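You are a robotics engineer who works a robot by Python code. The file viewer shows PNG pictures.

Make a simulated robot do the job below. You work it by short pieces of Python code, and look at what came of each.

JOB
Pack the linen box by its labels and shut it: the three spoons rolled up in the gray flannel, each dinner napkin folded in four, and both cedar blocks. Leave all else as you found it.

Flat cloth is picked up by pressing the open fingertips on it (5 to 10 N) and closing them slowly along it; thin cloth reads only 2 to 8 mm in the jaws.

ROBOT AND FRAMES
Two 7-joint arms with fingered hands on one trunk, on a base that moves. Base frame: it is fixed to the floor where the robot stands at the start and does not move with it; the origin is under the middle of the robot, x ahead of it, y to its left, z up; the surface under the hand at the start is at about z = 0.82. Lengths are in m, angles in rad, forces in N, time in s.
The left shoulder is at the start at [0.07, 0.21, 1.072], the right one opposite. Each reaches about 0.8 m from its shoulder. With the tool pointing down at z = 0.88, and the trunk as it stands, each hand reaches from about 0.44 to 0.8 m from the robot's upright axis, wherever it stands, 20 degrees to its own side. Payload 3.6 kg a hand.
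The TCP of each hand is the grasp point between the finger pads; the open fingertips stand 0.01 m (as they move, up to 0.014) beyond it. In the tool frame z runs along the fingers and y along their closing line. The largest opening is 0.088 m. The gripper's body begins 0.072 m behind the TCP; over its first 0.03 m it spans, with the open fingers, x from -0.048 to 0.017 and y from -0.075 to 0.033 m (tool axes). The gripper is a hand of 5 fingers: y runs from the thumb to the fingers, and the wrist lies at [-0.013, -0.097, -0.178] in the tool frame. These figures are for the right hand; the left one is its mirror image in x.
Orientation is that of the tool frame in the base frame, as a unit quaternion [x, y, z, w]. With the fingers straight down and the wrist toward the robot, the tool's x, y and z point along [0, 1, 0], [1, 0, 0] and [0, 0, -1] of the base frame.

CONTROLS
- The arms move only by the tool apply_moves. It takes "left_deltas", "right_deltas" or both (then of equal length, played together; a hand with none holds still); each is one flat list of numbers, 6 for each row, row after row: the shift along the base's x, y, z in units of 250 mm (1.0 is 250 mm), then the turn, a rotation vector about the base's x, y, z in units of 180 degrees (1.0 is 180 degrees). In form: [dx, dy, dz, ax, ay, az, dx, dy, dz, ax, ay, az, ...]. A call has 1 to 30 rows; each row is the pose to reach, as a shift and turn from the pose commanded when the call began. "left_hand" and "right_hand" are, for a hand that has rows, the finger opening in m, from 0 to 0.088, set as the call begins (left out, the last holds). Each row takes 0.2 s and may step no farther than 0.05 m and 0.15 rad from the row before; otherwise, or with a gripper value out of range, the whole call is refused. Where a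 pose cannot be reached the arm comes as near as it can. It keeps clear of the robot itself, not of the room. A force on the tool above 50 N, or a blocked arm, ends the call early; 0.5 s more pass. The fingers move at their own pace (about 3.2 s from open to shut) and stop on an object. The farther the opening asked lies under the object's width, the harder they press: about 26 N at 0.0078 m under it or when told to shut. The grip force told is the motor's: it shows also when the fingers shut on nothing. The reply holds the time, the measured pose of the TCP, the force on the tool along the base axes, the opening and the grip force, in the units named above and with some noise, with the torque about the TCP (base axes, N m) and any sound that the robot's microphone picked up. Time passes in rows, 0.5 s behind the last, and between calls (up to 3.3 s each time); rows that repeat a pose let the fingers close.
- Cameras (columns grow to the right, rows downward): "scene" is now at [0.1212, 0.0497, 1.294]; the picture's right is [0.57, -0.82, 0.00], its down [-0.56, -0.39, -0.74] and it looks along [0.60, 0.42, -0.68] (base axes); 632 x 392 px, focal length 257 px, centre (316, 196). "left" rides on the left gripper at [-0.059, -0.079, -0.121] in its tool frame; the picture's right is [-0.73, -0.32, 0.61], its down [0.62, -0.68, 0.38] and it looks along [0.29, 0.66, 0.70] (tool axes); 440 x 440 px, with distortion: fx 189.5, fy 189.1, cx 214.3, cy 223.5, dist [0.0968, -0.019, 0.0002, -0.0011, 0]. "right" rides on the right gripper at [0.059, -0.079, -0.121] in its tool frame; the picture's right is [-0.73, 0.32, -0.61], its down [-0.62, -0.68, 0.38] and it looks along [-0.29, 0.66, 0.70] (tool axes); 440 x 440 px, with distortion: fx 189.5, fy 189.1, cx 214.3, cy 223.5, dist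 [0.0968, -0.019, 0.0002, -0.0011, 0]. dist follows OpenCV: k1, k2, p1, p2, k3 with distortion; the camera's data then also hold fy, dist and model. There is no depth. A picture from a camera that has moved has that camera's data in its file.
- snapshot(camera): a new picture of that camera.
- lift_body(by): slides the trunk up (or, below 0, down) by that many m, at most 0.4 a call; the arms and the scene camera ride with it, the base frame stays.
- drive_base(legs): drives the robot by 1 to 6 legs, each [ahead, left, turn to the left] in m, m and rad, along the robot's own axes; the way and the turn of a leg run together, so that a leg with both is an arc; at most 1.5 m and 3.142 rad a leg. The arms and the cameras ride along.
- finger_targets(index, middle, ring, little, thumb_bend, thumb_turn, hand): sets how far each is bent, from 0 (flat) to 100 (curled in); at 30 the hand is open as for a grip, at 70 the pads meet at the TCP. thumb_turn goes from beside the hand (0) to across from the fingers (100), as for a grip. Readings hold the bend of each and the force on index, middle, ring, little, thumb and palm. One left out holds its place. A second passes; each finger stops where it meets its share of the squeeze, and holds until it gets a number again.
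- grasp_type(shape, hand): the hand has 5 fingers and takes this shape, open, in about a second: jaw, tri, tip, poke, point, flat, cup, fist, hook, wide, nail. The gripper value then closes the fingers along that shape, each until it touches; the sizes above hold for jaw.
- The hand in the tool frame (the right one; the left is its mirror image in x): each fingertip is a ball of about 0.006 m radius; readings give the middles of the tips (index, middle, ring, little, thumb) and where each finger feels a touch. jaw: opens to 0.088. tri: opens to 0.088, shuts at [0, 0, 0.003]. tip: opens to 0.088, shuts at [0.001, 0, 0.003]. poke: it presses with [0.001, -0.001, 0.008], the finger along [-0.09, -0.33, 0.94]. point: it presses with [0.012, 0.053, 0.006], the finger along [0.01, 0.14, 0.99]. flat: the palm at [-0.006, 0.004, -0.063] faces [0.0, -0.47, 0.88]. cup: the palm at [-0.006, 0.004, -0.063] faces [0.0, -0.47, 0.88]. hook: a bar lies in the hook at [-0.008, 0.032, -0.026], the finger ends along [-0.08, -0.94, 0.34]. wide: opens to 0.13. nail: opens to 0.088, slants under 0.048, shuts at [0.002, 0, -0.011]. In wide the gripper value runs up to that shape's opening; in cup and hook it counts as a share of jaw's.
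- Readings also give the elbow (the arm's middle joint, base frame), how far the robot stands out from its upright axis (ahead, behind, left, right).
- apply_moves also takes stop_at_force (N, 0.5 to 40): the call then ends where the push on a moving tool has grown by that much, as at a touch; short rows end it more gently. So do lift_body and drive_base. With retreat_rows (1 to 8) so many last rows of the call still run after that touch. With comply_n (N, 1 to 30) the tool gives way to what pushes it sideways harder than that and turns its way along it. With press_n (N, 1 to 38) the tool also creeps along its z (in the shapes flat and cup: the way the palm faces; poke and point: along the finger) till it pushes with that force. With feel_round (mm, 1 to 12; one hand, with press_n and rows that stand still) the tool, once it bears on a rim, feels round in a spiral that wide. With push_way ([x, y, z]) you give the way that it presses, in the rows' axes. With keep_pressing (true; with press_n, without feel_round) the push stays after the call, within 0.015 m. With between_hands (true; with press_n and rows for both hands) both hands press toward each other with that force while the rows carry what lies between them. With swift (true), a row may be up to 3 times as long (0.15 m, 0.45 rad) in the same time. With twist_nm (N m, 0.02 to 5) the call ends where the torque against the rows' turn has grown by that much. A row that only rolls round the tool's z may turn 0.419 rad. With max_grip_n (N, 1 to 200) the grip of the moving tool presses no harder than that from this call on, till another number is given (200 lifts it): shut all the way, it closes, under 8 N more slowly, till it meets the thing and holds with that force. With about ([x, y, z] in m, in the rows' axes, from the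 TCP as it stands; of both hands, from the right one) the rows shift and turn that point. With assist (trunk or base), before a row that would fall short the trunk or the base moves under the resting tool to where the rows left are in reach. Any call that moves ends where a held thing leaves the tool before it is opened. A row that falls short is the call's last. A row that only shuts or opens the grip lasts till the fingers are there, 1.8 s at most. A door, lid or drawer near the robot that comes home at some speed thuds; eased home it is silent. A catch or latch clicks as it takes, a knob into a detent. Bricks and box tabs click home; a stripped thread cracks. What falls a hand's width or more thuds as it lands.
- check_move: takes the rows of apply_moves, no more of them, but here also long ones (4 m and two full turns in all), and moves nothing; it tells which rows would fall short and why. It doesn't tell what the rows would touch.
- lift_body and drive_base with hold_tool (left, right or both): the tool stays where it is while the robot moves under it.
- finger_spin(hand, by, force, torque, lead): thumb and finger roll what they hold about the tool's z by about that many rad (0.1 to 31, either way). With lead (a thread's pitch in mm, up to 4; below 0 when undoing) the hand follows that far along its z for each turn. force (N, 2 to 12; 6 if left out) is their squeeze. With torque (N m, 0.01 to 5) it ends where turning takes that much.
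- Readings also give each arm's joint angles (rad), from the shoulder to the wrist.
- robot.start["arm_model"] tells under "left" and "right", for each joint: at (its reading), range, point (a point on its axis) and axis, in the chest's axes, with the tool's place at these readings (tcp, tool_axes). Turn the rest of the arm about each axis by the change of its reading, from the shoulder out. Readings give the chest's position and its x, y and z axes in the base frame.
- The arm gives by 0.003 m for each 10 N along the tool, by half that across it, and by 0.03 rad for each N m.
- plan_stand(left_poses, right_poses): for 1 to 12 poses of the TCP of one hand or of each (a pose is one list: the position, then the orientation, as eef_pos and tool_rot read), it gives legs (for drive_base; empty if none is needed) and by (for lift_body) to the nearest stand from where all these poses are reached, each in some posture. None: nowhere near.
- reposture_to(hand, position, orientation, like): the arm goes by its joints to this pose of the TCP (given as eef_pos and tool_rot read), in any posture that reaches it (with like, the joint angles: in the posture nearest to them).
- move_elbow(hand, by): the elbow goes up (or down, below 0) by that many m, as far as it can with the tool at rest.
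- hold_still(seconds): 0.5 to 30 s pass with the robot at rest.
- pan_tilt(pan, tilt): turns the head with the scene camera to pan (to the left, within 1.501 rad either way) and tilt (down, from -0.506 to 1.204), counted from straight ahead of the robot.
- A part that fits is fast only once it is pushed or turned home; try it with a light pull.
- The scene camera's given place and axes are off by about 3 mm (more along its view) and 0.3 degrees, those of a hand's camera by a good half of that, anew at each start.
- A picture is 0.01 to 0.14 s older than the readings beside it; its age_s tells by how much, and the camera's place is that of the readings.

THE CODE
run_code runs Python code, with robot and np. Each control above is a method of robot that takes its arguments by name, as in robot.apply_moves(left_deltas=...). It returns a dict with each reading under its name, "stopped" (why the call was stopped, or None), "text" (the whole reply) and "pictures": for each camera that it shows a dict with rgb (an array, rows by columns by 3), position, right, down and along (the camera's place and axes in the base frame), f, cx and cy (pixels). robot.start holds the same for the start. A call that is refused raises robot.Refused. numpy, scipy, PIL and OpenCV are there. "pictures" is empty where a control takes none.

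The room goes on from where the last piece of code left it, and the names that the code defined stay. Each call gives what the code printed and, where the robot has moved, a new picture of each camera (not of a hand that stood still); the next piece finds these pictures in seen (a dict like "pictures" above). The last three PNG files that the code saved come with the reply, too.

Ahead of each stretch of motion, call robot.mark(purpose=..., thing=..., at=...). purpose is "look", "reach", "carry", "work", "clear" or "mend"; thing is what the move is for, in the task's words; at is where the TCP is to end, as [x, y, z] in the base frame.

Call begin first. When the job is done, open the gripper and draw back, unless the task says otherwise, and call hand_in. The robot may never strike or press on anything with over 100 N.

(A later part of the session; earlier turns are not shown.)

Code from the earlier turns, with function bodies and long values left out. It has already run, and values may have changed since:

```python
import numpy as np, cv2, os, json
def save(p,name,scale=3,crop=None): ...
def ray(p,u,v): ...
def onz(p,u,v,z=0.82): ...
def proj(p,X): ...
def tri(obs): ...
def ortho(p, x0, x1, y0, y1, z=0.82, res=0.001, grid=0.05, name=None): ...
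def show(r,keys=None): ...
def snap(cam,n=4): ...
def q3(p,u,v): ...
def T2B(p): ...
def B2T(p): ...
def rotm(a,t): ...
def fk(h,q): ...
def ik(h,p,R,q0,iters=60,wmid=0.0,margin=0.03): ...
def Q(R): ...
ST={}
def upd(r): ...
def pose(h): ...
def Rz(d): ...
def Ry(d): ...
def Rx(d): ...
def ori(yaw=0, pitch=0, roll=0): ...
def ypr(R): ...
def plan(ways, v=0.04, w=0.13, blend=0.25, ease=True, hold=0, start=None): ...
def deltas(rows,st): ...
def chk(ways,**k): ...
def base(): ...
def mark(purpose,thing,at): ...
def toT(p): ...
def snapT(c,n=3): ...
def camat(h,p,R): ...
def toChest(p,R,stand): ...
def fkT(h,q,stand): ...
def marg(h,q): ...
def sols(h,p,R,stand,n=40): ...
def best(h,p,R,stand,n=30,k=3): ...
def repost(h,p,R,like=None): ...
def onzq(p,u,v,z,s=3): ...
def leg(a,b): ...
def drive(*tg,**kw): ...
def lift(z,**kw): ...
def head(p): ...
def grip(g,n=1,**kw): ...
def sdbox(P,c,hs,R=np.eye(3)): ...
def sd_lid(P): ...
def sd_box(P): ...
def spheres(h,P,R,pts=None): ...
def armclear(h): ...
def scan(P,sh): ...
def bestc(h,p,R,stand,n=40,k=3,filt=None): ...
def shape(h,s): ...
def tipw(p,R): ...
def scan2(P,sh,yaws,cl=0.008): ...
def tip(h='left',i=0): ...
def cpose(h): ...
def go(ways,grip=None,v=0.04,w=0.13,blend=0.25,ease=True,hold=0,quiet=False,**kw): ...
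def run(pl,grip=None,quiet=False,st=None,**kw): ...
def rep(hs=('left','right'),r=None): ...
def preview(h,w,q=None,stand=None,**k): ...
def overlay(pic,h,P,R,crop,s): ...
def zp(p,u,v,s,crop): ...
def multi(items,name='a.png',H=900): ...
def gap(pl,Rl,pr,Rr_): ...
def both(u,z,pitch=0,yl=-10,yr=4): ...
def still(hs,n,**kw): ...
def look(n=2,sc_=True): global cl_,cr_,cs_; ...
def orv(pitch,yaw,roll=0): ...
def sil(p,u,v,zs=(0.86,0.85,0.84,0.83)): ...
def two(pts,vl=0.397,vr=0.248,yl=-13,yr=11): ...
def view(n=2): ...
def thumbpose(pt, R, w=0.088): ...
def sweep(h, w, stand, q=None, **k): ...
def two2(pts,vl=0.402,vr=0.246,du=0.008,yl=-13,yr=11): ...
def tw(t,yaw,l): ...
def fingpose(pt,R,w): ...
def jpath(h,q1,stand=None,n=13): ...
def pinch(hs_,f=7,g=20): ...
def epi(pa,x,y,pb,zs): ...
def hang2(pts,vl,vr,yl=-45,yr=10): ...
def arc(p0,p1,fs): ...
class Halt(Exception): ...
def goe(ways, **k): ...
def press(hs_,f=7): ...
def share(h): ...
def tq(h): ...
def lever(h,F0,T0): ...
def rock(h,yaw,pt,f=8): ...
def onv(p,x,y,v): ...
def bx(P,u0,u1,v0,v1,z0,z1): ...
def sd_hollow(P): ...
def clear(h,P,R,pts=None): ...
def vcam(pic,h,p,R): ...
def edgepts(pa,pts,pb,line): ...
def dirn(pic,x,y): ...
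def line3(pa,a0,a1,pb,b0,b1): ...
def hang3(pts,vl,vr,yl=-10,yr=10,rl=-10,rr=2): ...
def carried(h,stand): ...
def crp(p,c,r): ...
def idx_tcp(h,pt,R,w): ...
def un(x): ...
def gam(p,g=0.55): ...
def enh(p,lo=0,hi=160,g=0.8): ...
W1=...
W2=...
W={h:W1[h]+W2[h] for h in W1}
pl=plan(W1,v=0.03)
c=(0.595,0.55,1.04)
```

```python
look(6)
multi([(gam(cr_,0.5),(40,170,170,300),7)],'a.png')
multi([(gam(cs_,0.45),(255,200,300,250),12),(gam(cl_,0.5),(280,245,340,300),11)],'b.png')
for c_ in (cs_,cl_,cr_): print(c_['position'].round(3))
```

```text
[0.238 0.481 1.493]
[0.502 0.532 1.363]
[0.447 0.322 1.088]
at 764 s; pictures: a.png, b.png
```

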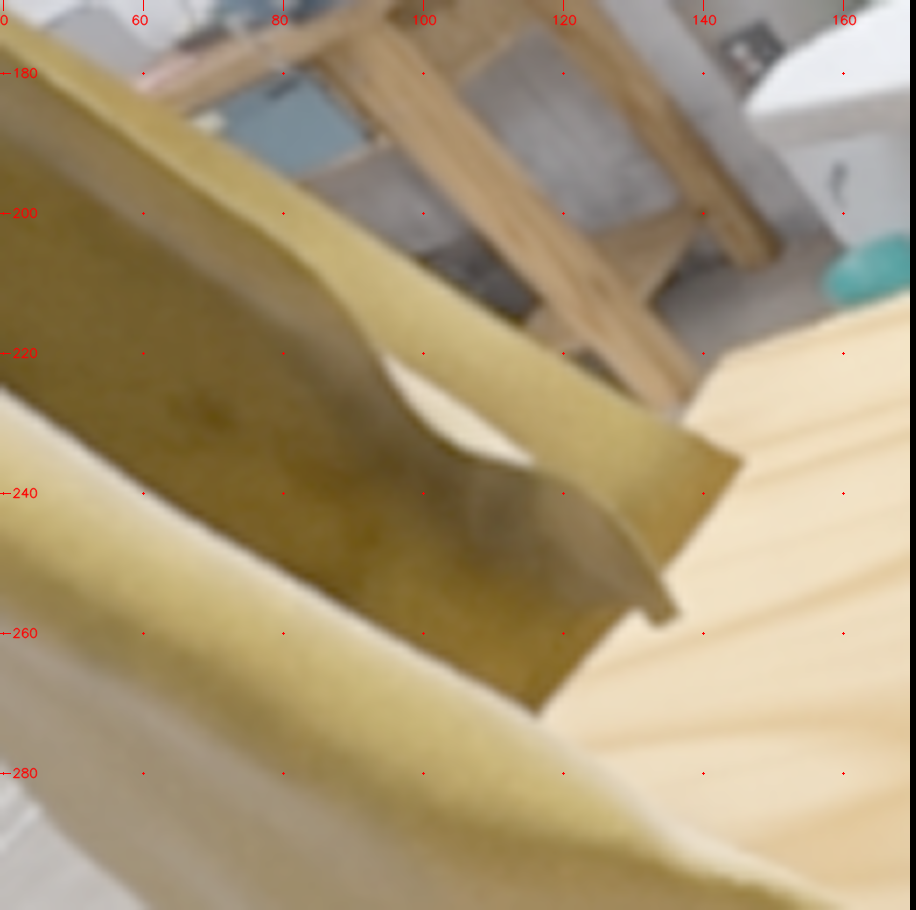

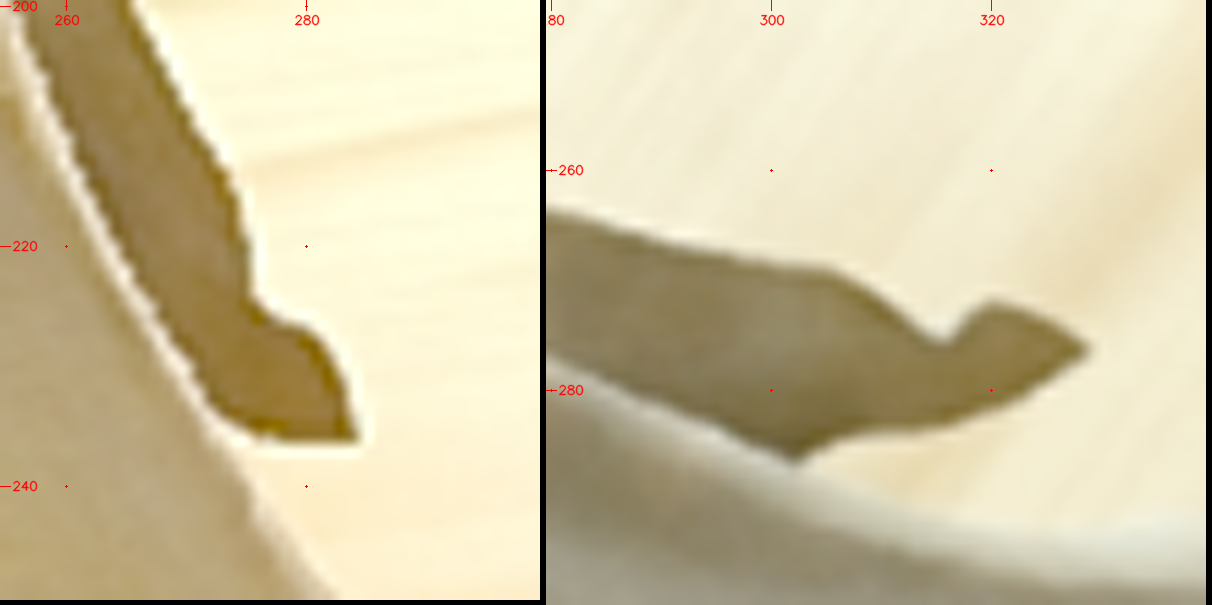

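```python
pL,RL=pose('left')
N,e=tri([(cs_,284.3,236),(cl_,328.8,276.3),(cr_,135,258)]);print(N,e,np.linalg.norm(N-pL))
for nm,ob in dict(bump=[(cs_,281,227),(cl_,320,272),(cr_,123,240)],dent=[(cs_,275.5,224),(cl_,315.5,276),(cr_,101,232)],b2=[(cs_,274,214),(cl_,305,269),(cr_,84,208)],hem=[(cs_,274,235),(cl_,305,284.5),(cr_,122,265)]).items():
    X,e=tri(ob);print(nm,X.round(3),np.round(e,4))
o,d=ray(cr_,146,235)
for s in np.arange(0.28,0.42,0.02):
    X=o+d*s;print(round(s,2),X.round(3),np.linalg.norm(X-pL).round(3),proj(cs_,np.array([X]))[0].round(),proj(cl_,np.array([X]))[0].round())
multi([(gam(cs_,0.45),(215,130,265,200),12),(gam(cl_,0.5),(205,240,285,300),9)],'b.png')
```

```text
[0.5899 0.4942 0.9737] [0.0007069582106030127, 0.001538787254273202, 0.0015488852835995341] 0.2726015332092202
bump [0.599 0.498 0.997] [0.002  0.0016 0.0014]
dent [0.595 0.509 1.017] [0.0016 0.0014 0.001 ]
b2 [0.604 0.509 1.045] [0.0003 0.0008 0.0007]
hem [0.606 0.526 0.962] [0.0066 0.0096 0.0104]
0.28 [0.631 0.499 0.973] 0.275 [281. 223.] [305. 266.]
0.3 [0.644 0.511 0.965] 0.282 [276. 222.] [296. 268.]
0.32 [0.657 0.524 0.956] 0.291 [271. 220.] [288. 271.]
0.34 [0.67  0.537 0.948] 0.301 [267. 219.] [280. 273.]
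0.36 [0.683 0.549 0.94 ] 0.312 [262. 217.] [273. 275.]
0.38 [0.696 0.562 0.932] 0.324 [258. 216.] [267. 277.]
0.4 [0.71  0.574 0.923] 0.337 [254. 215.] [261. 279.]
at 764 s; pictures: b.png
```

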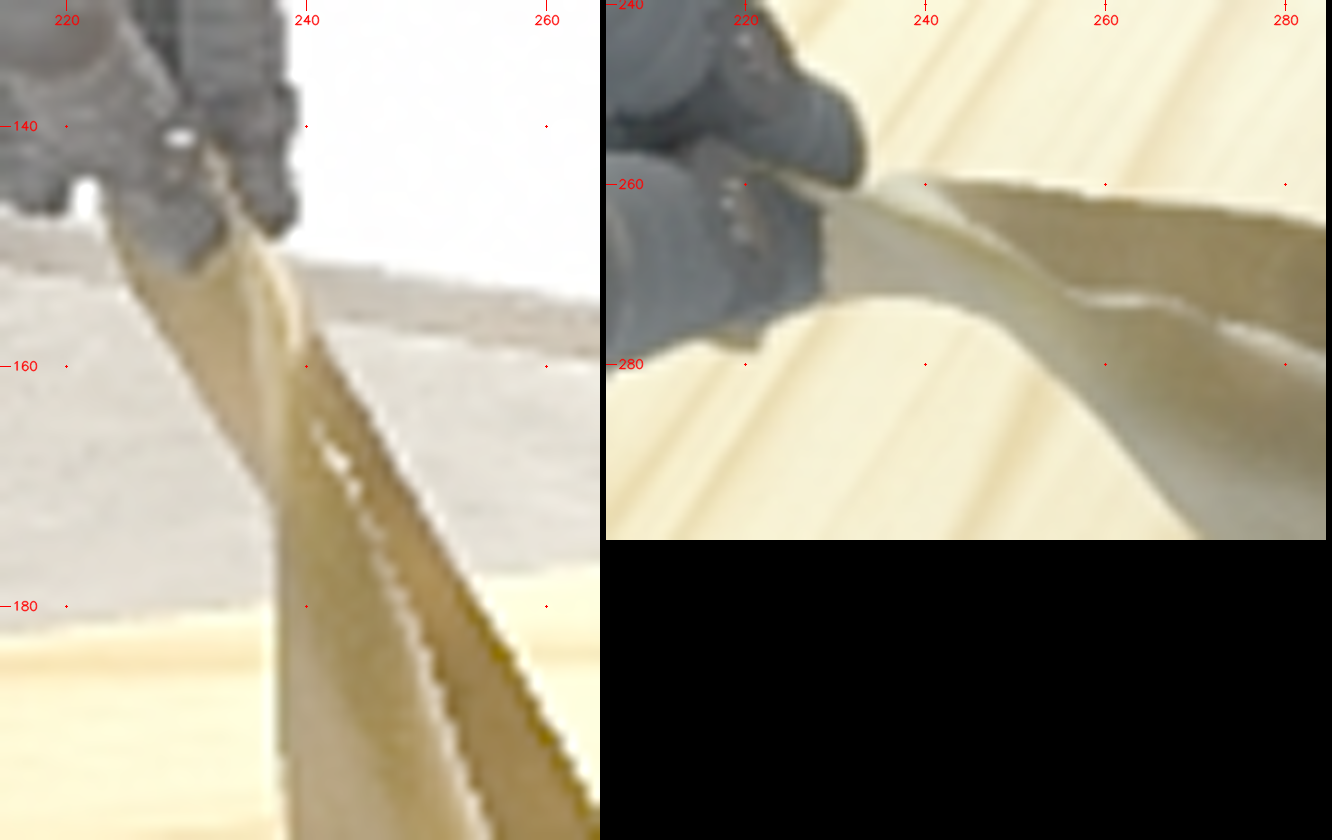

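```python
dh,q_=line3(cs_,(284.3,236),(276,236),cl_,(328.8,276.3),(319,282.5));print(dh.round(2),q_)
dv,q_=line3(cs_,(284.3,236),(282,228),cl_,(328.8,276.3),(322,272.3));print(dv.round(2),q_)
dv2,q_=line3(cs_,(284.3,236),(282,228),cr_,(136.5,257),(126,242));print(dv2.round(2),q_)
for s in (0.01,0.02,0.03): print([proj(c_,np.array([N+dh*s]))[0].round(1).tolist() for c_ in (cs_,cl_,cr_)])
n=un(np.cross(dh,dv2));print(n,np.degrees(np.arctan2(n[1],n[0])),np.degrees(np.arccos(dh@dv2)))
for yaw in (-30,-20,-10,0):
    R=ori(yaw,0,68);print(yaw,(R.T@dh).round(2),(R.T@dv2).round(2),(R.T@(np.array([0.645,0.512,0.965])-N)).round(3))
```

```text
[ 0.4   0.84 -0.36] 0.36363567247470846
[0.21 0.09 0.97] 0.14593435073325006
[0.31 0.11 0.94] 0.6358281316257814
[[281.0, 236.2], [324.2, 280.2], [133.5, 257.6]]
[[277.6, 236.2], [319.6, 283.2], [131.5, 258.5]]
[[274.2, 236.2], [315.1, 286.0], [129.6, 259.3]]
[ 0.841  -0.4925 -0.2242] -30.35289933491578 97.46965075613271
-30 [ 0.01 -0.08  1.  ] [ 0.97  0.22 -0.12] [0.008 0.039 0.043]
-20 [0.01 0.08 1.  ] [ 0.95  0.26 -0.16] [0.005 0.046 0.036]
-10 [-0.    0.24  0.97] [ 0.93  0.29 -0.21] [0.002 0.051 0.028]
0 [-0.02  0.4   0.92] [ 0.91  0.31 -0.25] [-0.001  0.055  0.02 ]
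at 764 s; pictures: none, as the robot has not moved
```

```python
Rn=ori(-22,0,68)
PN=N+dv2*0.015+dh*0.016-Rn[:,2]*0.003
pre=PN-Rn[:,2]*0.04
W={'right':[(pre,Rn)]}
t=chk(W);print(PN,pre,sweep('right',[pose('right'),(pre,Rn),(PN,Rn)],base()))
if 'every row' in t:
    mark('reach','yellow dinner napkin',PN)
    r=goe(W,grip={'right':0.034},v=0.025)
    look(4)
    multi([(gam(cs_,0.5),crp(cs_,PN,35),8),(gam(cr_,0.5),crp(cr_,PN,90),3.6)],'a.png')
    print([proj(c_,np.array([N]))[0].round(1).tolist() for c_ in (cs_,cl_,cr_)])
```

```text
every row is in reach
right fingertips at the last pose, as now bent (base frame): [[0.558, 0.533, 1.001], [0.557, 0.527, 0.989], [0.555, 0.519, 0.977], [0.553, 0.506, 0.97], [0.502, 0.546, 0.997]]
[0.5999 0.5067 0.9832] [0.586  0.4723 0.9982] (np.float64(0.0), np.float64(0.35), np.float64(0.108), array([ 0.22,  0.47, -0.8 ,  1.98, -0.19, -0.64,  2.03]))
t 766.3 stopped None 
right [0.5858 0.4718 0.9979] ypr [-22.4   0.6  67.9] F [1.  1.7 2.5] w 0.034 gf 0.0 ff [0.1, 0.0, 0.0, 0.0, 0.0, 0.0] q [0.15, 0.6, -0.76, 2.11, -0.15, -0.64, 2.06] el [0.24 0.13 1.02]
[[284.7, 236.1], [329.1, 277.1], [199.6, 281.8]]
at 766 s; pictures: scene, right, a.png
```

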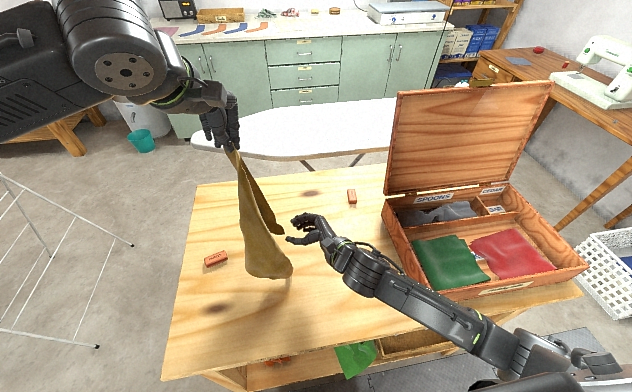

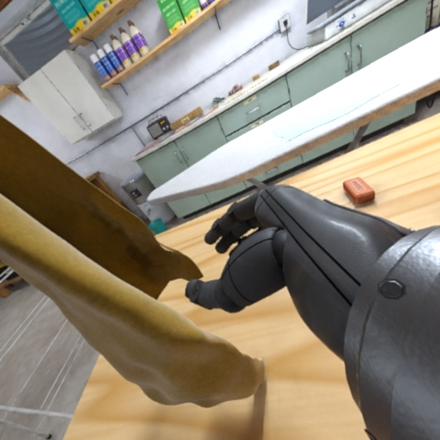

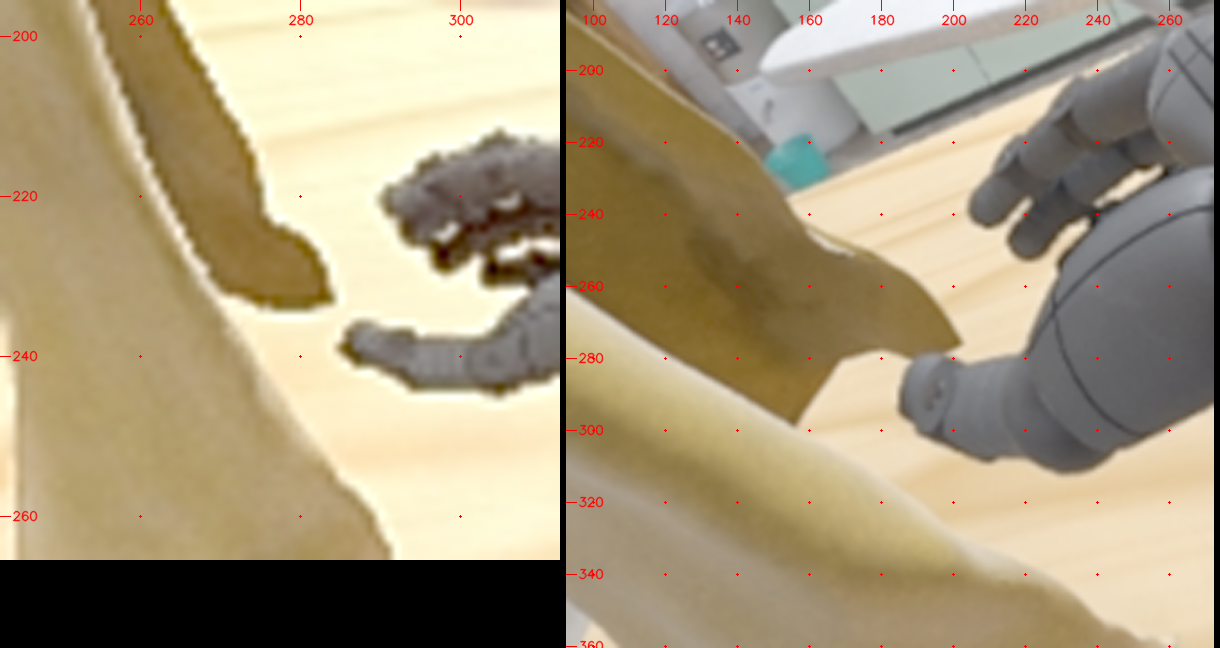

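```python
p,R=pose('right')
look(4)
multi([(gam(cr_,0.5),(120,200,230,310),6),(gam(cl_,0.5),(285,245,365,305),8)],'a.png')
N2,e=tri([(cs_,284,233),(cr_,202,276)]);print(N2,e,R.T@(N2-p),proj(cl_,np.array([N2])))
for s in np.arange(0.24,0.35,0.02):
    X=o+d*s;print(round(s,2),X.round(3),(R.T@(X-p)).round(3),proj(cr_,np.array([X]))[0].round())
```

```text
[0.6024 0.4955 0.9677] [0.0009136313687917794, 0.000913631368791877] [-0.0174  0.0067  0.0375] [[321.9093 274.1203]]
0.24 [0.604 0.474 0.989] [-0.005  0.017  0.011] [212. 252.]
0.26 [0.618 0.486 0.981] [-0.006  0.024  0.03 ] [204. 252.]
0.28 [0.631 0.499 0.973] [-0.007  0.032  0.048] [198. 252.]
0.3 [0.644 0.511 0.965] [-0.009  0.039  0.066] [193. 252.]
0.32 [0.657 0.524 0.956] [-0.01   0.047  0.085] [189. 252.]
0.34 [0.67  0.537 0.948] [-0.011  0.054  0.103] [185. 252.]
at 766 s; pictures: a.png
```

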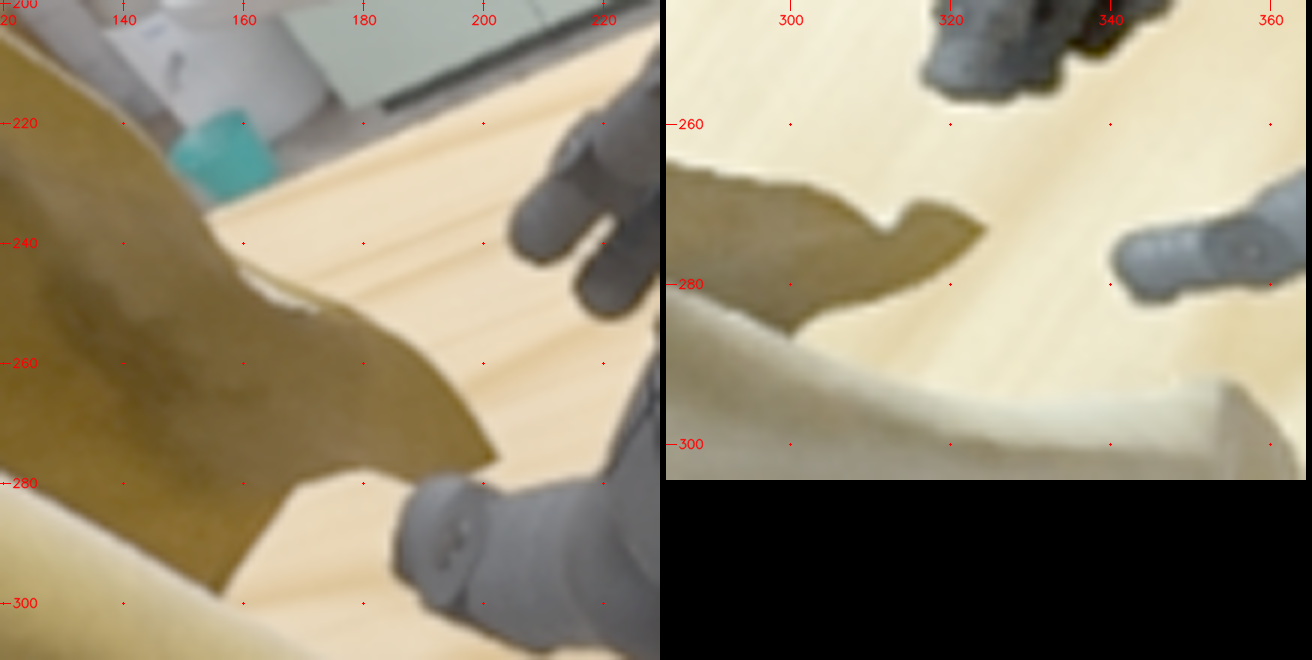

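```python
N2,e=tri([(cs_,284,233),(cl_,324.5,273),(cr_,202.3,276)]);n_=R.T@(N2-p);print(N2,e,n_)
p,R=cpose('right')
tg=p+R@np.array([n_[0]+0.015,n_[1]+0.001,n_[2]+0.011])
mark('reach','yellow dinner napkin',tg)
r=goe({'right':[(tg,R)]},v=0.012)
look(3)
multi([(gam(cs_,0.5),crp(cs_,tg,28),8),(gam(cr_,0.5),(140,200,260,320),4),(gam(cl_,0.5),(285,240,355,305),6)],'a.png')
p,R=pose('right');print([proj(c_,np.array([p+R@[-0.015,-0.001,-0.011],p+R@[0,0,0.003]])).round().tolist() for c_ in (cs_,cr_,cl_)])
```

```text
[0.5992 0.4935 0.9716] [0.0020599051059271216, 0.0016247548724596312, 0.001284021822771704] [-0.0149  0.0045  0.0331]
t 767.7 stopped None 
right [0.6063 0.5086 0.9808] ypr [-22.4   0.6  67.9] F [1.7 1.3 2.9] w 0.034 gf 0.2 ff [0.0, 0.0, 0.0, 0.0, 0.1, 0.0] q [0.21, 0.46, -0.8, 1.96, -0.19, -0.62, 2.03] el [0.26 0.17 1.  ]
[[[284.0, 234.0], [277.0, 230.0]], [[231.0, 270.0], [207.0, 262.0]], [[324.0, 274.0], [313.0, 278.0]]]
at 768 s; pictures: scene, right, a.png
```

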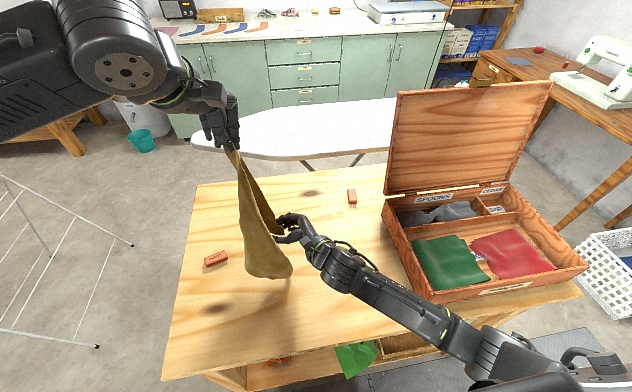

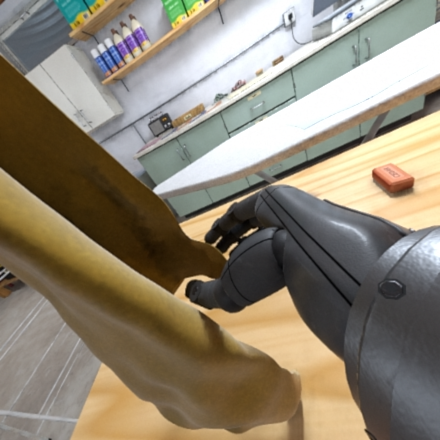

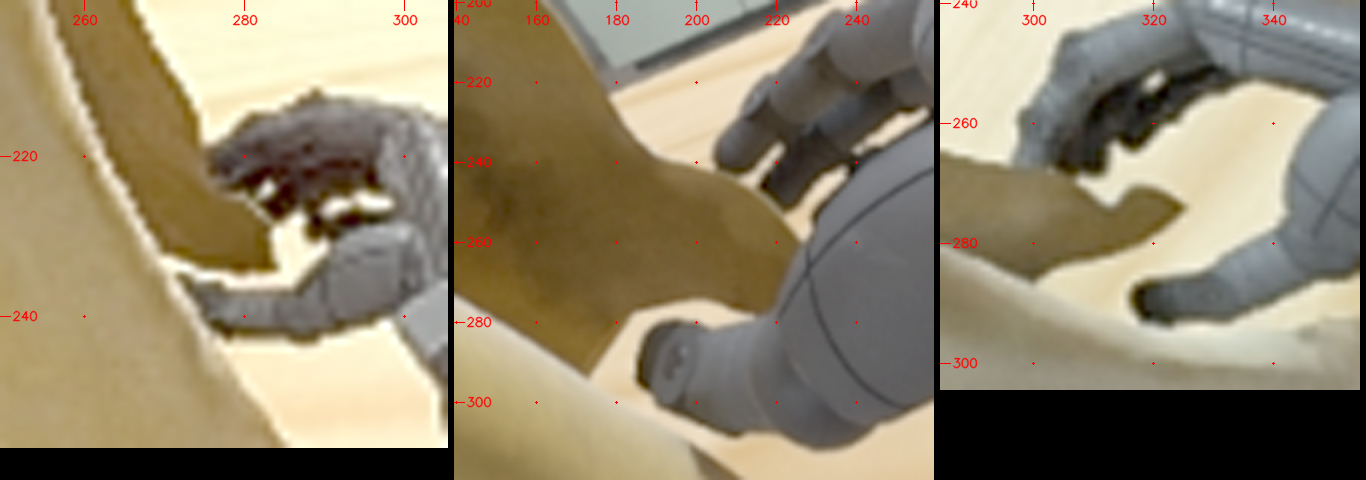

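```python
r=grip({'right':0},n=1,max_grip_n=12)
if ST['right_finger_force']<8: r=grip({'right':0},n=1,max_grip_n=12)
print(np.linalg.norm(pose('left')[0]-pose('right')[0]))
PL=[(0.594,0.556,1.238),(0.58,0.575,1.228),(0.56,0.60,1.20),(0.54,0.612,1.165)]
DD=[(0.06,-0.42,-0.90),(0.04,-0.68,-0.73),(0.02,-0.91,-0.41),(0,-1,0)]
LL=[0.256,0.25,0.248,0.247]
RLs=[ori(-21,0,-3),ori(-18,0,-5),ori(-14,0,-8),ori(-10,0,-10)]
RRs=[ori(-16,0,58),ori(-8,0,42),ori(2,0,22),ori(10,0,2)]
W={'left':[(np.array(p),R) for p,R in zip(PL,RLs)],'right':[(np.array(p)+un(d)*l,R) for p,d,l,R in zip(PL,DD,LL,RRs)]}
t=chk(W,v=0.03)
pl=plan(W,v=0.03)
print([round(float(np.linalg.norm(a[0]-b[0])),3) for a,b in zip(pl['left'],pl['right'])])
look(2)
multi([(gam(cs_,0.5),crp(cs_,tg,28),8),(gam(cr_,0.5),(140,200,260,320),4),(gam(cl_,0.5),(285,240,355,305),6)],'a.png')
```

```text
t 770.4 stopped None 
right [0.6064 0.5084 0.9808] ypr [-22.4   0.6  67.9] F [0.1 0.5 2.8] w 0.0 gf 11.8 ff [0.0, 0.1, 0.0, 0.1, 0.1, 0.0] q [0.21, 0.46, -0.8, 1.97, -0.19, -0.62, 2.03] el [0.26 0.17 1.  ]
0.26320398933146877
every row is in reach
left fingertips at the last pose, as now bent (base frame): [[0.466, 0.661, 1.163], [0.467, 0.677, 1.159], [0.466, 0.691, 1.16], [0.469, 0.705, 1.168], [0.463, 0.669, 1.163]]
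right fingertips at the last pose, as now bent (base frame): [[0.5, 0.427, 1.162], [0.497, 0.415, 1.162], [0.501, 0.401, 1.165], [0.506, 0.389, 1.175], [0.492, 0.423, 1.163]]
[0.26, 0.256, 0.253, 0.25, 0.248, 0.246, 0.244, 0.244, 0.244, 0.242, 0.244, 0.247]
at 771 s; pictures: scene, right, a.png
```

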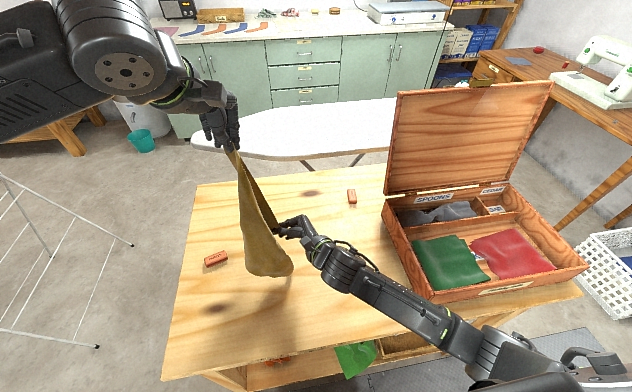

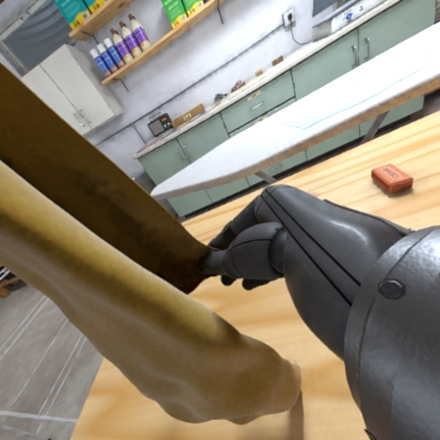

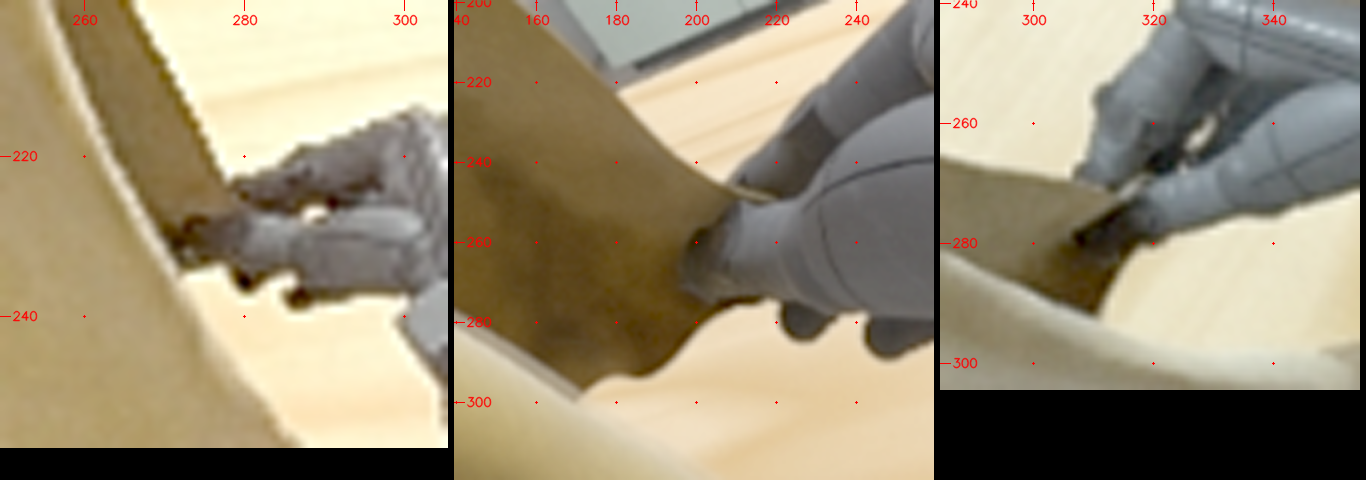

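```python
mark('work','yellow dinner napkin',W['right'][-1][0])
r=go(W,v=0.03)
upd(robot.hold_still(seconds=1.0))
look(3)
multi([(gam(cs_,0.6),(170,160,380,340),5)],'a.png')
multi([(gam(cl_,0.6),(160,120,440,420),2.3),(gam(cr_,0.6),(0,120,280,420),2.3)],'b.png')
```

```text
t 774.1 stopped None 
left [0.5398 0.6107 1.1645] ypr [ -9.7   0.1 -10.1] F [0.2 0.7 1. ] w 0.0 gf 11.8 ff [0.0, 0.0, 0.0, 0.0, 0.0, 0.0] q [1.88, 0.99, -1.69, 2.36, 1.21, -1.18, 1.36] el [0.36 0.95 1.33]
right [0.5405 0.3649 1.1649] ypr [10.1 -0.   1.9] F [ 0.7  0.6 -0.1] w 0.0 gf 12.2 ff [0.0, 0.1, 0.0, 0.0, 0.0, 0.1] q [1.73, 0.99, -1.5, 2.38, 1.17, -1.41, 1.28] el [0.37 0.05 1.31]
at 776 s; pictures: scene, right, left, a.png, b.png
```

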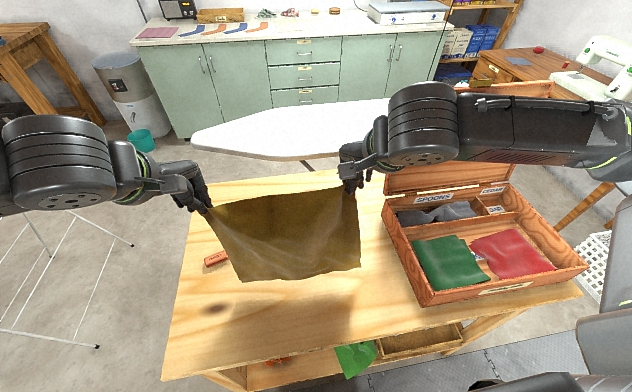

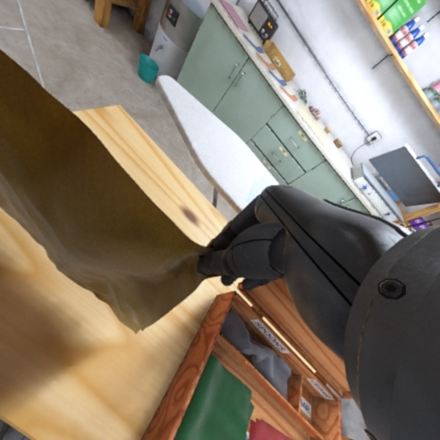

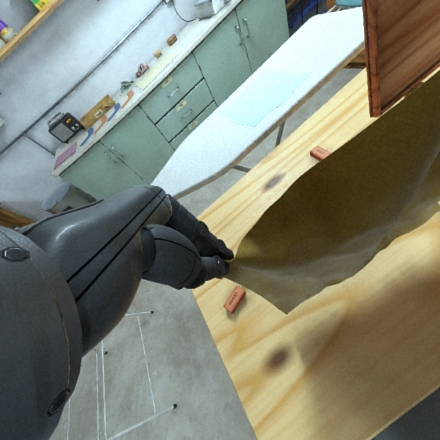

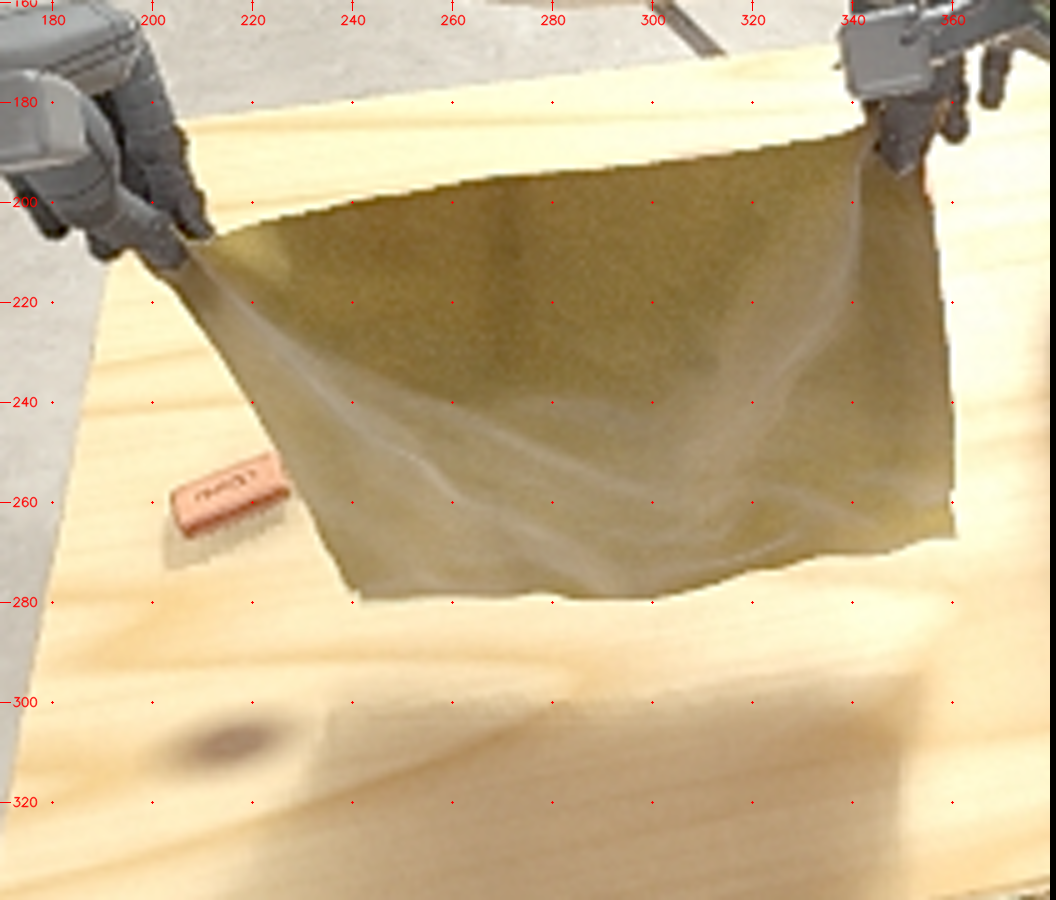

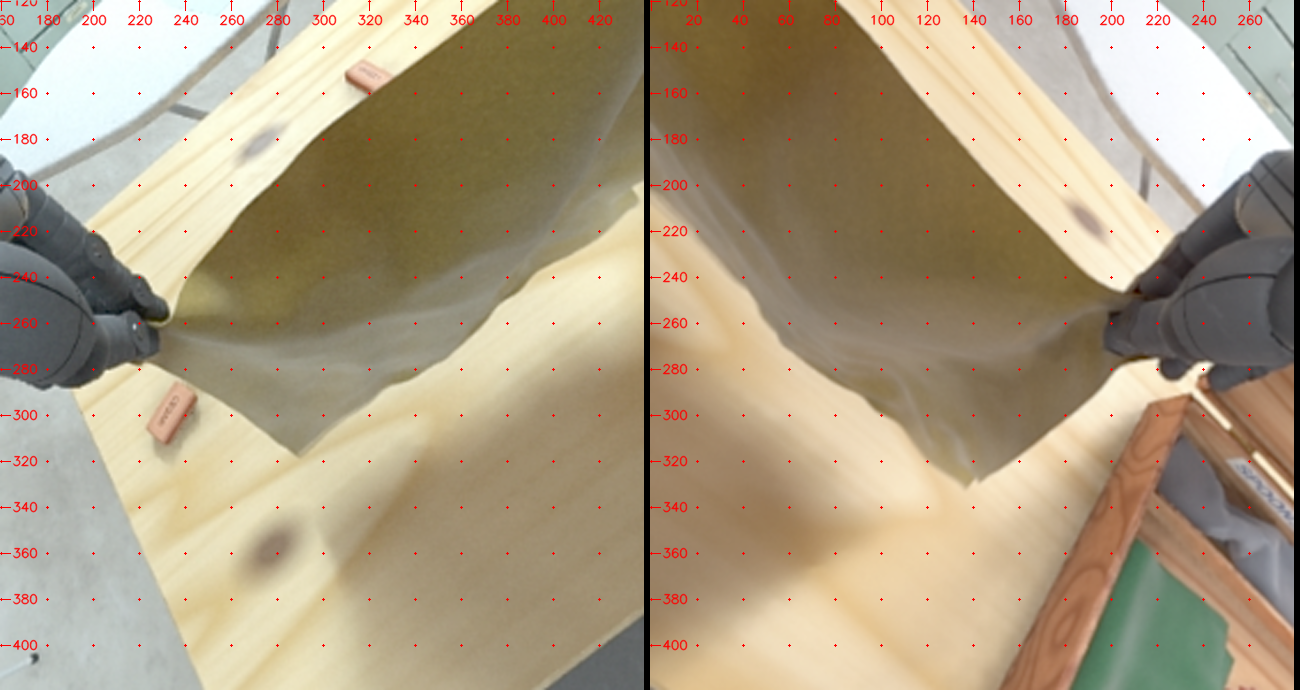

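```python
print(tri([(cs_,241,279),(cl_,289,318)]));print(tri([(cs_,360.5,267),(cr_,138,331),(cl_,436,204)]))
import glob,os
print(os.listdir('.')[:40])
S1=(-0.03,0.67,0)
print(carried('left',S1)[0],carried('right',S1)[0])
for pt in (0,8):
    W=hang3([(0.405,1.135,0),(0.437,1.102,pt/2),(0.475,1.07,pt),(0.595,0.958,pt),(0.645,0.963,pt)],0.795,0.527)
    for h in W: print(pt,h,sweep(h,[carried(h,S1)]+W[h],S1))
```

```text
(array([0.5307, 0.612 , 0.9087]), [0.0027008949851775594, 0.0027008949851775265])
(array([0.5302, 0.309 , 0.8822]), [0.006880821801906358, 0.0012497127811734253, 0.006947497567453263])
['now.json', '.link', 'r.png', '.new', 'a.png', '.mark', 'c.png', 's.png', '.shown', 'l.png', 'printed.txt', 'pics', 'b.png']
[0.4058 0.782  1.1648] [0.4049 0.5356 1.1647]
Traceback (most recent call last):
  File "code322", line 8, in <module>
    for h in W: print(pt,h,sweep(h,[carried(h,S1)]+W[h],S1))
                           ~~~~~^^^^^^^^^^^^^^^^^^^^^^^^^^^
  File "code85", line 8, in sweep
    q,e,a=ik(h,*toChest(np.array(w[0][0]),w[0][1],stand),q)
                ~~~~~~~^^^^^^^^^^^^^^^^^^^^^^^^^^^^^^^^^
  File "code9", line 4, in toChest
    u,v,hd,z=stand;Rc=Rz(hd);return Rc.T@(np.array(p)-[u,v,z]),Rc.T@R
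    ^^^^^^^^
ValueError: not enough values to unpack (expected 4, got 3)
at 776 s; pictures: none, as the robot has not moved
```

```python
S1z=(-0.03,0.67,0,base()[3])
for pt in (0,8):
  for rl in (-3,5):
    W=hang3([(0.405,1.135,0),(0.437,1.102,pt/2),(0.475,1.07,pt),(0.595,0.958,pt),(0.645,0.963,pt)],0.795,0.529,rl=rl,rr=1)
    for h in W: print(pt,rl,h,sweep(h,[carried(h,S1)]+W[h],S1z))
```

```text
0 -3 left (np.float64(0.0001), np.float64(0.16), np.float64(0.588), array([ 1.46,  0.44, -1.87,  1.13,  1.2 , -0.66,  0.81]))
0 -3 right (np.float64(0.0001), np.float64(0.03), np.float64(0.311), array([ 1.39,  0.48, -1.73,  1.15,  1.09, -0.75,  0.75]))
0 5 left (np.float64(0.0001), np.float64(0.08), np.float64(0.568), array([ 1.48,  0.4 , -1.9 ,  1.15,  1.06, -0.76,  0.88]))
0 5 right (np.float64(0.0001), np.float64(0.03), np.float64(0.311), array([ 1.39,  0.48, -1.73,  1.15,  1.09, -0.75,  0.75]))
8 -3 left (np.float64(0.0002), np.float64(0.16), np.float64(0.591), array([ 1.44,  0.37, -1.8 ,  0.96,  1.43, -0.79,  0.55]))
8 -3 right (np.float64(0.0001), np.float64(0.03), np.float64(0.317), array([ 1.38,  0.4 , -1.67,  0.97,  1.31, -0.86,  0.53]))
8 5 left (np.float64(0.0001), np.float64(0.08), np.float64(0.572), array([ 1.46,  0.33, -1.84,  0.97,  1.3 , -0.85,  0.62]))
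8 5 right (np.float64(0.0001), np.float64(0.03), np.float64(0.317), array([ 1.38,  0.4 , -1.67,  0.97,  1.31, -0.86,  0.53]))
at 776 s; pictures: none, as the robot has not moved
```

```python
mark('work','yellow dinner napkin',(0.405,0.795,1.135))
drive(S1)
head((0.52,0.66,0.86))
W=hang3([(0.405,1.137,0)],0.795,0.529,rl=3,rr=1)
t=chk(W)
if 'every row' in t:
    r=go(W,v=0.015)
    look(3)
    c=(0.41,0.66,0.98)
    multi([(gam(cs_,0.6),crp(cs_,c,130),3.6)],'a.png')
    multi([(gam(cl_,0.6),(160,120,440,420),2.3),(gam(cr_,0.6),(0,120,280,420),2.3)],'b.png')
```

```text
t 778.2 stopped None 
left [0.4058 0.7762 1.1653] ypr [-10.7  -0.1 -10.2] F [ 0.4 -0.4  0.9] w 0.0 gf 12.4 ff [0.0, 0.1, 0.0, 0.1, 0.0, 0.0] q [1.88, 0.99, -1.69, 2.36, 1.22, -1.18, 1.36] el [0.23 1.11 1.33]
right [0.4034 0.5296 1.1656] ypr [ 9.2 -0.1  1.9] F [1.2 0.6 0.1] w 0.0 gf 12.0 ff [0.0, 0.0, 0.0, 0.0, 0.0, 0.1] q [1.73, 0.99, -1.5, 2.38, 1.17, -1.41, 1.28] el [0.23 0.21 1.31]
base [-0.027  0.667 -0.255  1.284]
every row is in reach
left fingertips at the last pose, as now bent (base frame): [[0.312, 0.829, 1.134], [0.313, 0.846, 1.134], [0.311, 0.858, 1.137], [0.314, 0.871, 1.149], [0.308, 0.837, 1.135]]
right fingertips at the last pose, as now bent (base frame): [[0.347, 0.574, 1.134], [0.345, 0.563, 1.134], [0.347, 0.549, 1.137], [0.352, 0.537, 1.148], [0.339, 0.571, 1.135]]
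t 780.9 stopped None 
left [0.4046 0.7949 1.1374] ypr [-10.1  -0.1   3. ] F [0.4 0.5 0.5] w 0.0 gf 11.9 ff [0.1, 0.0, 0.0, 0.0, 0.0, 0.0] q [2.01, 0.9, -1.91, 2.4, 1.1, -1.28, 1.41] el [0.24 1.1  1.36]
right [0.4051 0.5286 1.1377] ypr [10.  -0.2  1.1] F [0.8 0.2 0.9] w 0.0 gf 12.1 ff [0.0, 0.1, 0.0, 0.0, 0.0, 0.0] q [1.79, 0.98, -1.68, 2.4, 1.09, -1.32, 1.33] el [0.23 0.21 1.32]
at 781 s; pictures: scene, right, left, a.png, b.png
```

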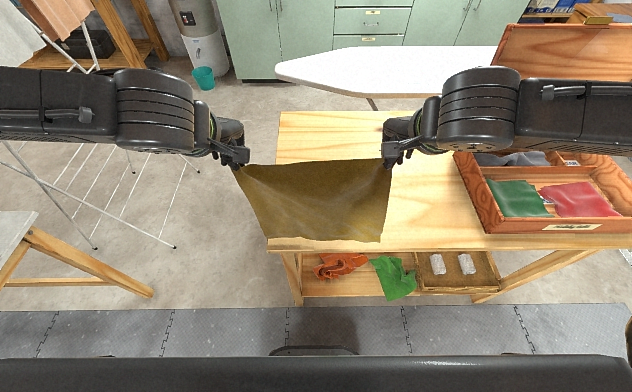

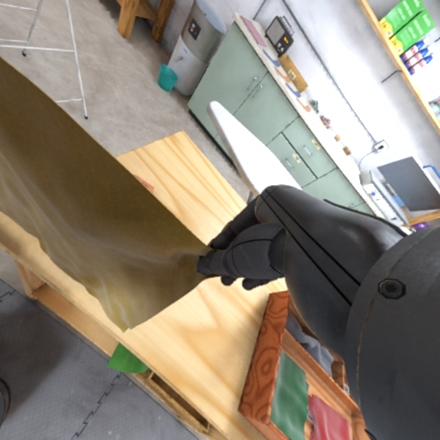

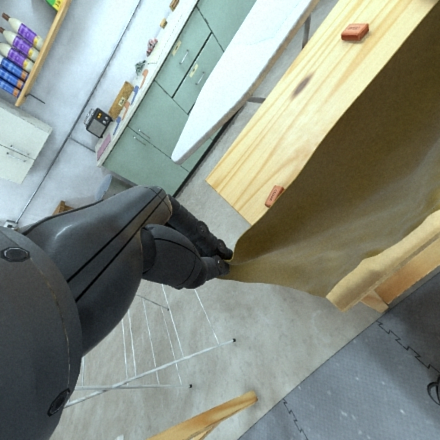

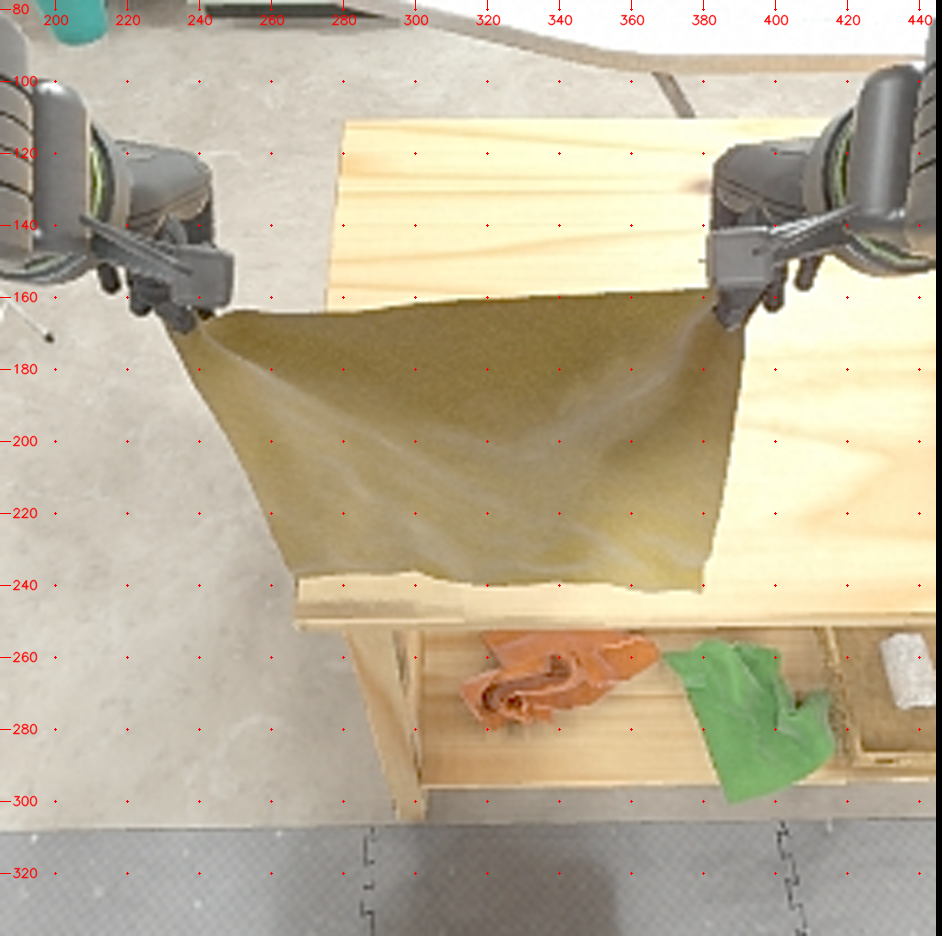

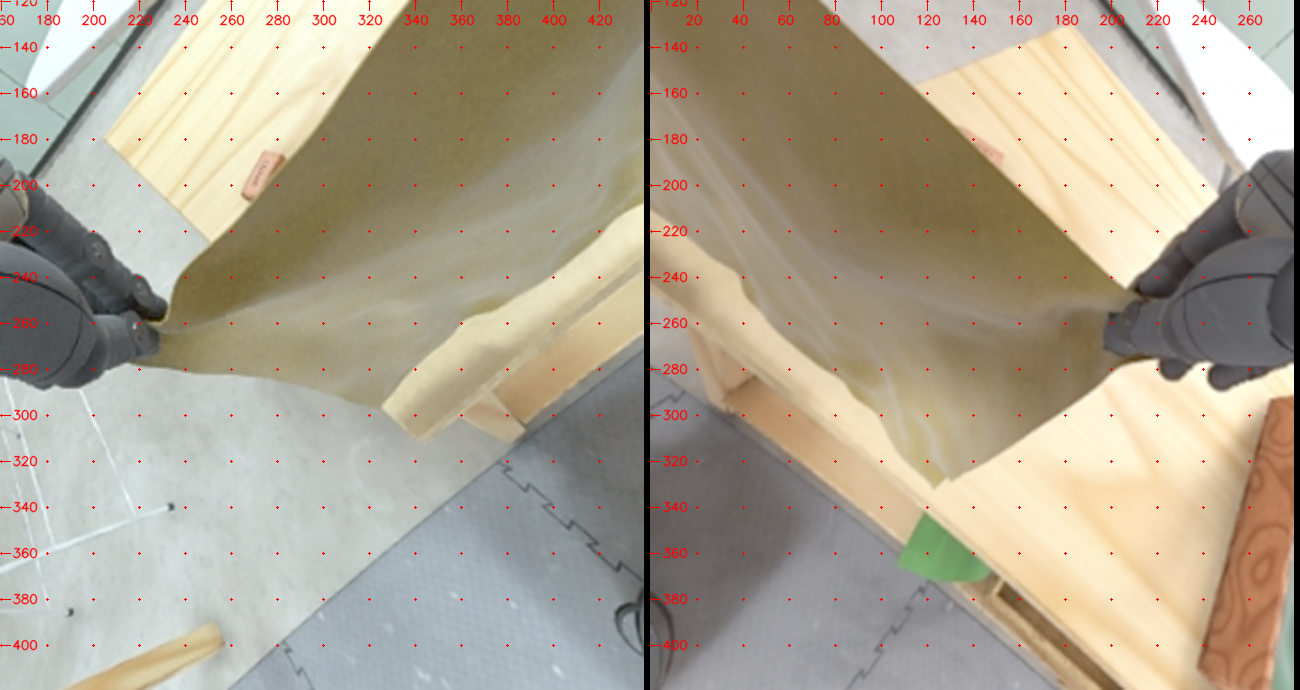

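```python
print(tri([(cs_,266,237.5),(cl_,326,297)]));print(tri([(cs_,379.5,241.5),(cr_,123,332)]))
print(onz(cs_,267,248,0.82),onz(cl_,340,307,0.82))
multi([(gam(cs_,0.6),(250,215,400,260),8)],'a.png')
multi([(gam(cl_,0.6),(190,215,290,300),7),(gam(cr_,0.6),(170,220,260,300),7)],'b.png')
```

```text
(array([0.4011, 0.7918, 0.8485]), [0.0010486058425961426, 0.0010486058425959151])
(array([0.3813, 0.4888, 0.8547]), [0.0016743327667927414, 0.0016743327667926528])
[0.3828 0.7929 0.82  ] [0.3837 0.7897 0.82  ]
at 781 s; pictures: a.png, b.png
```

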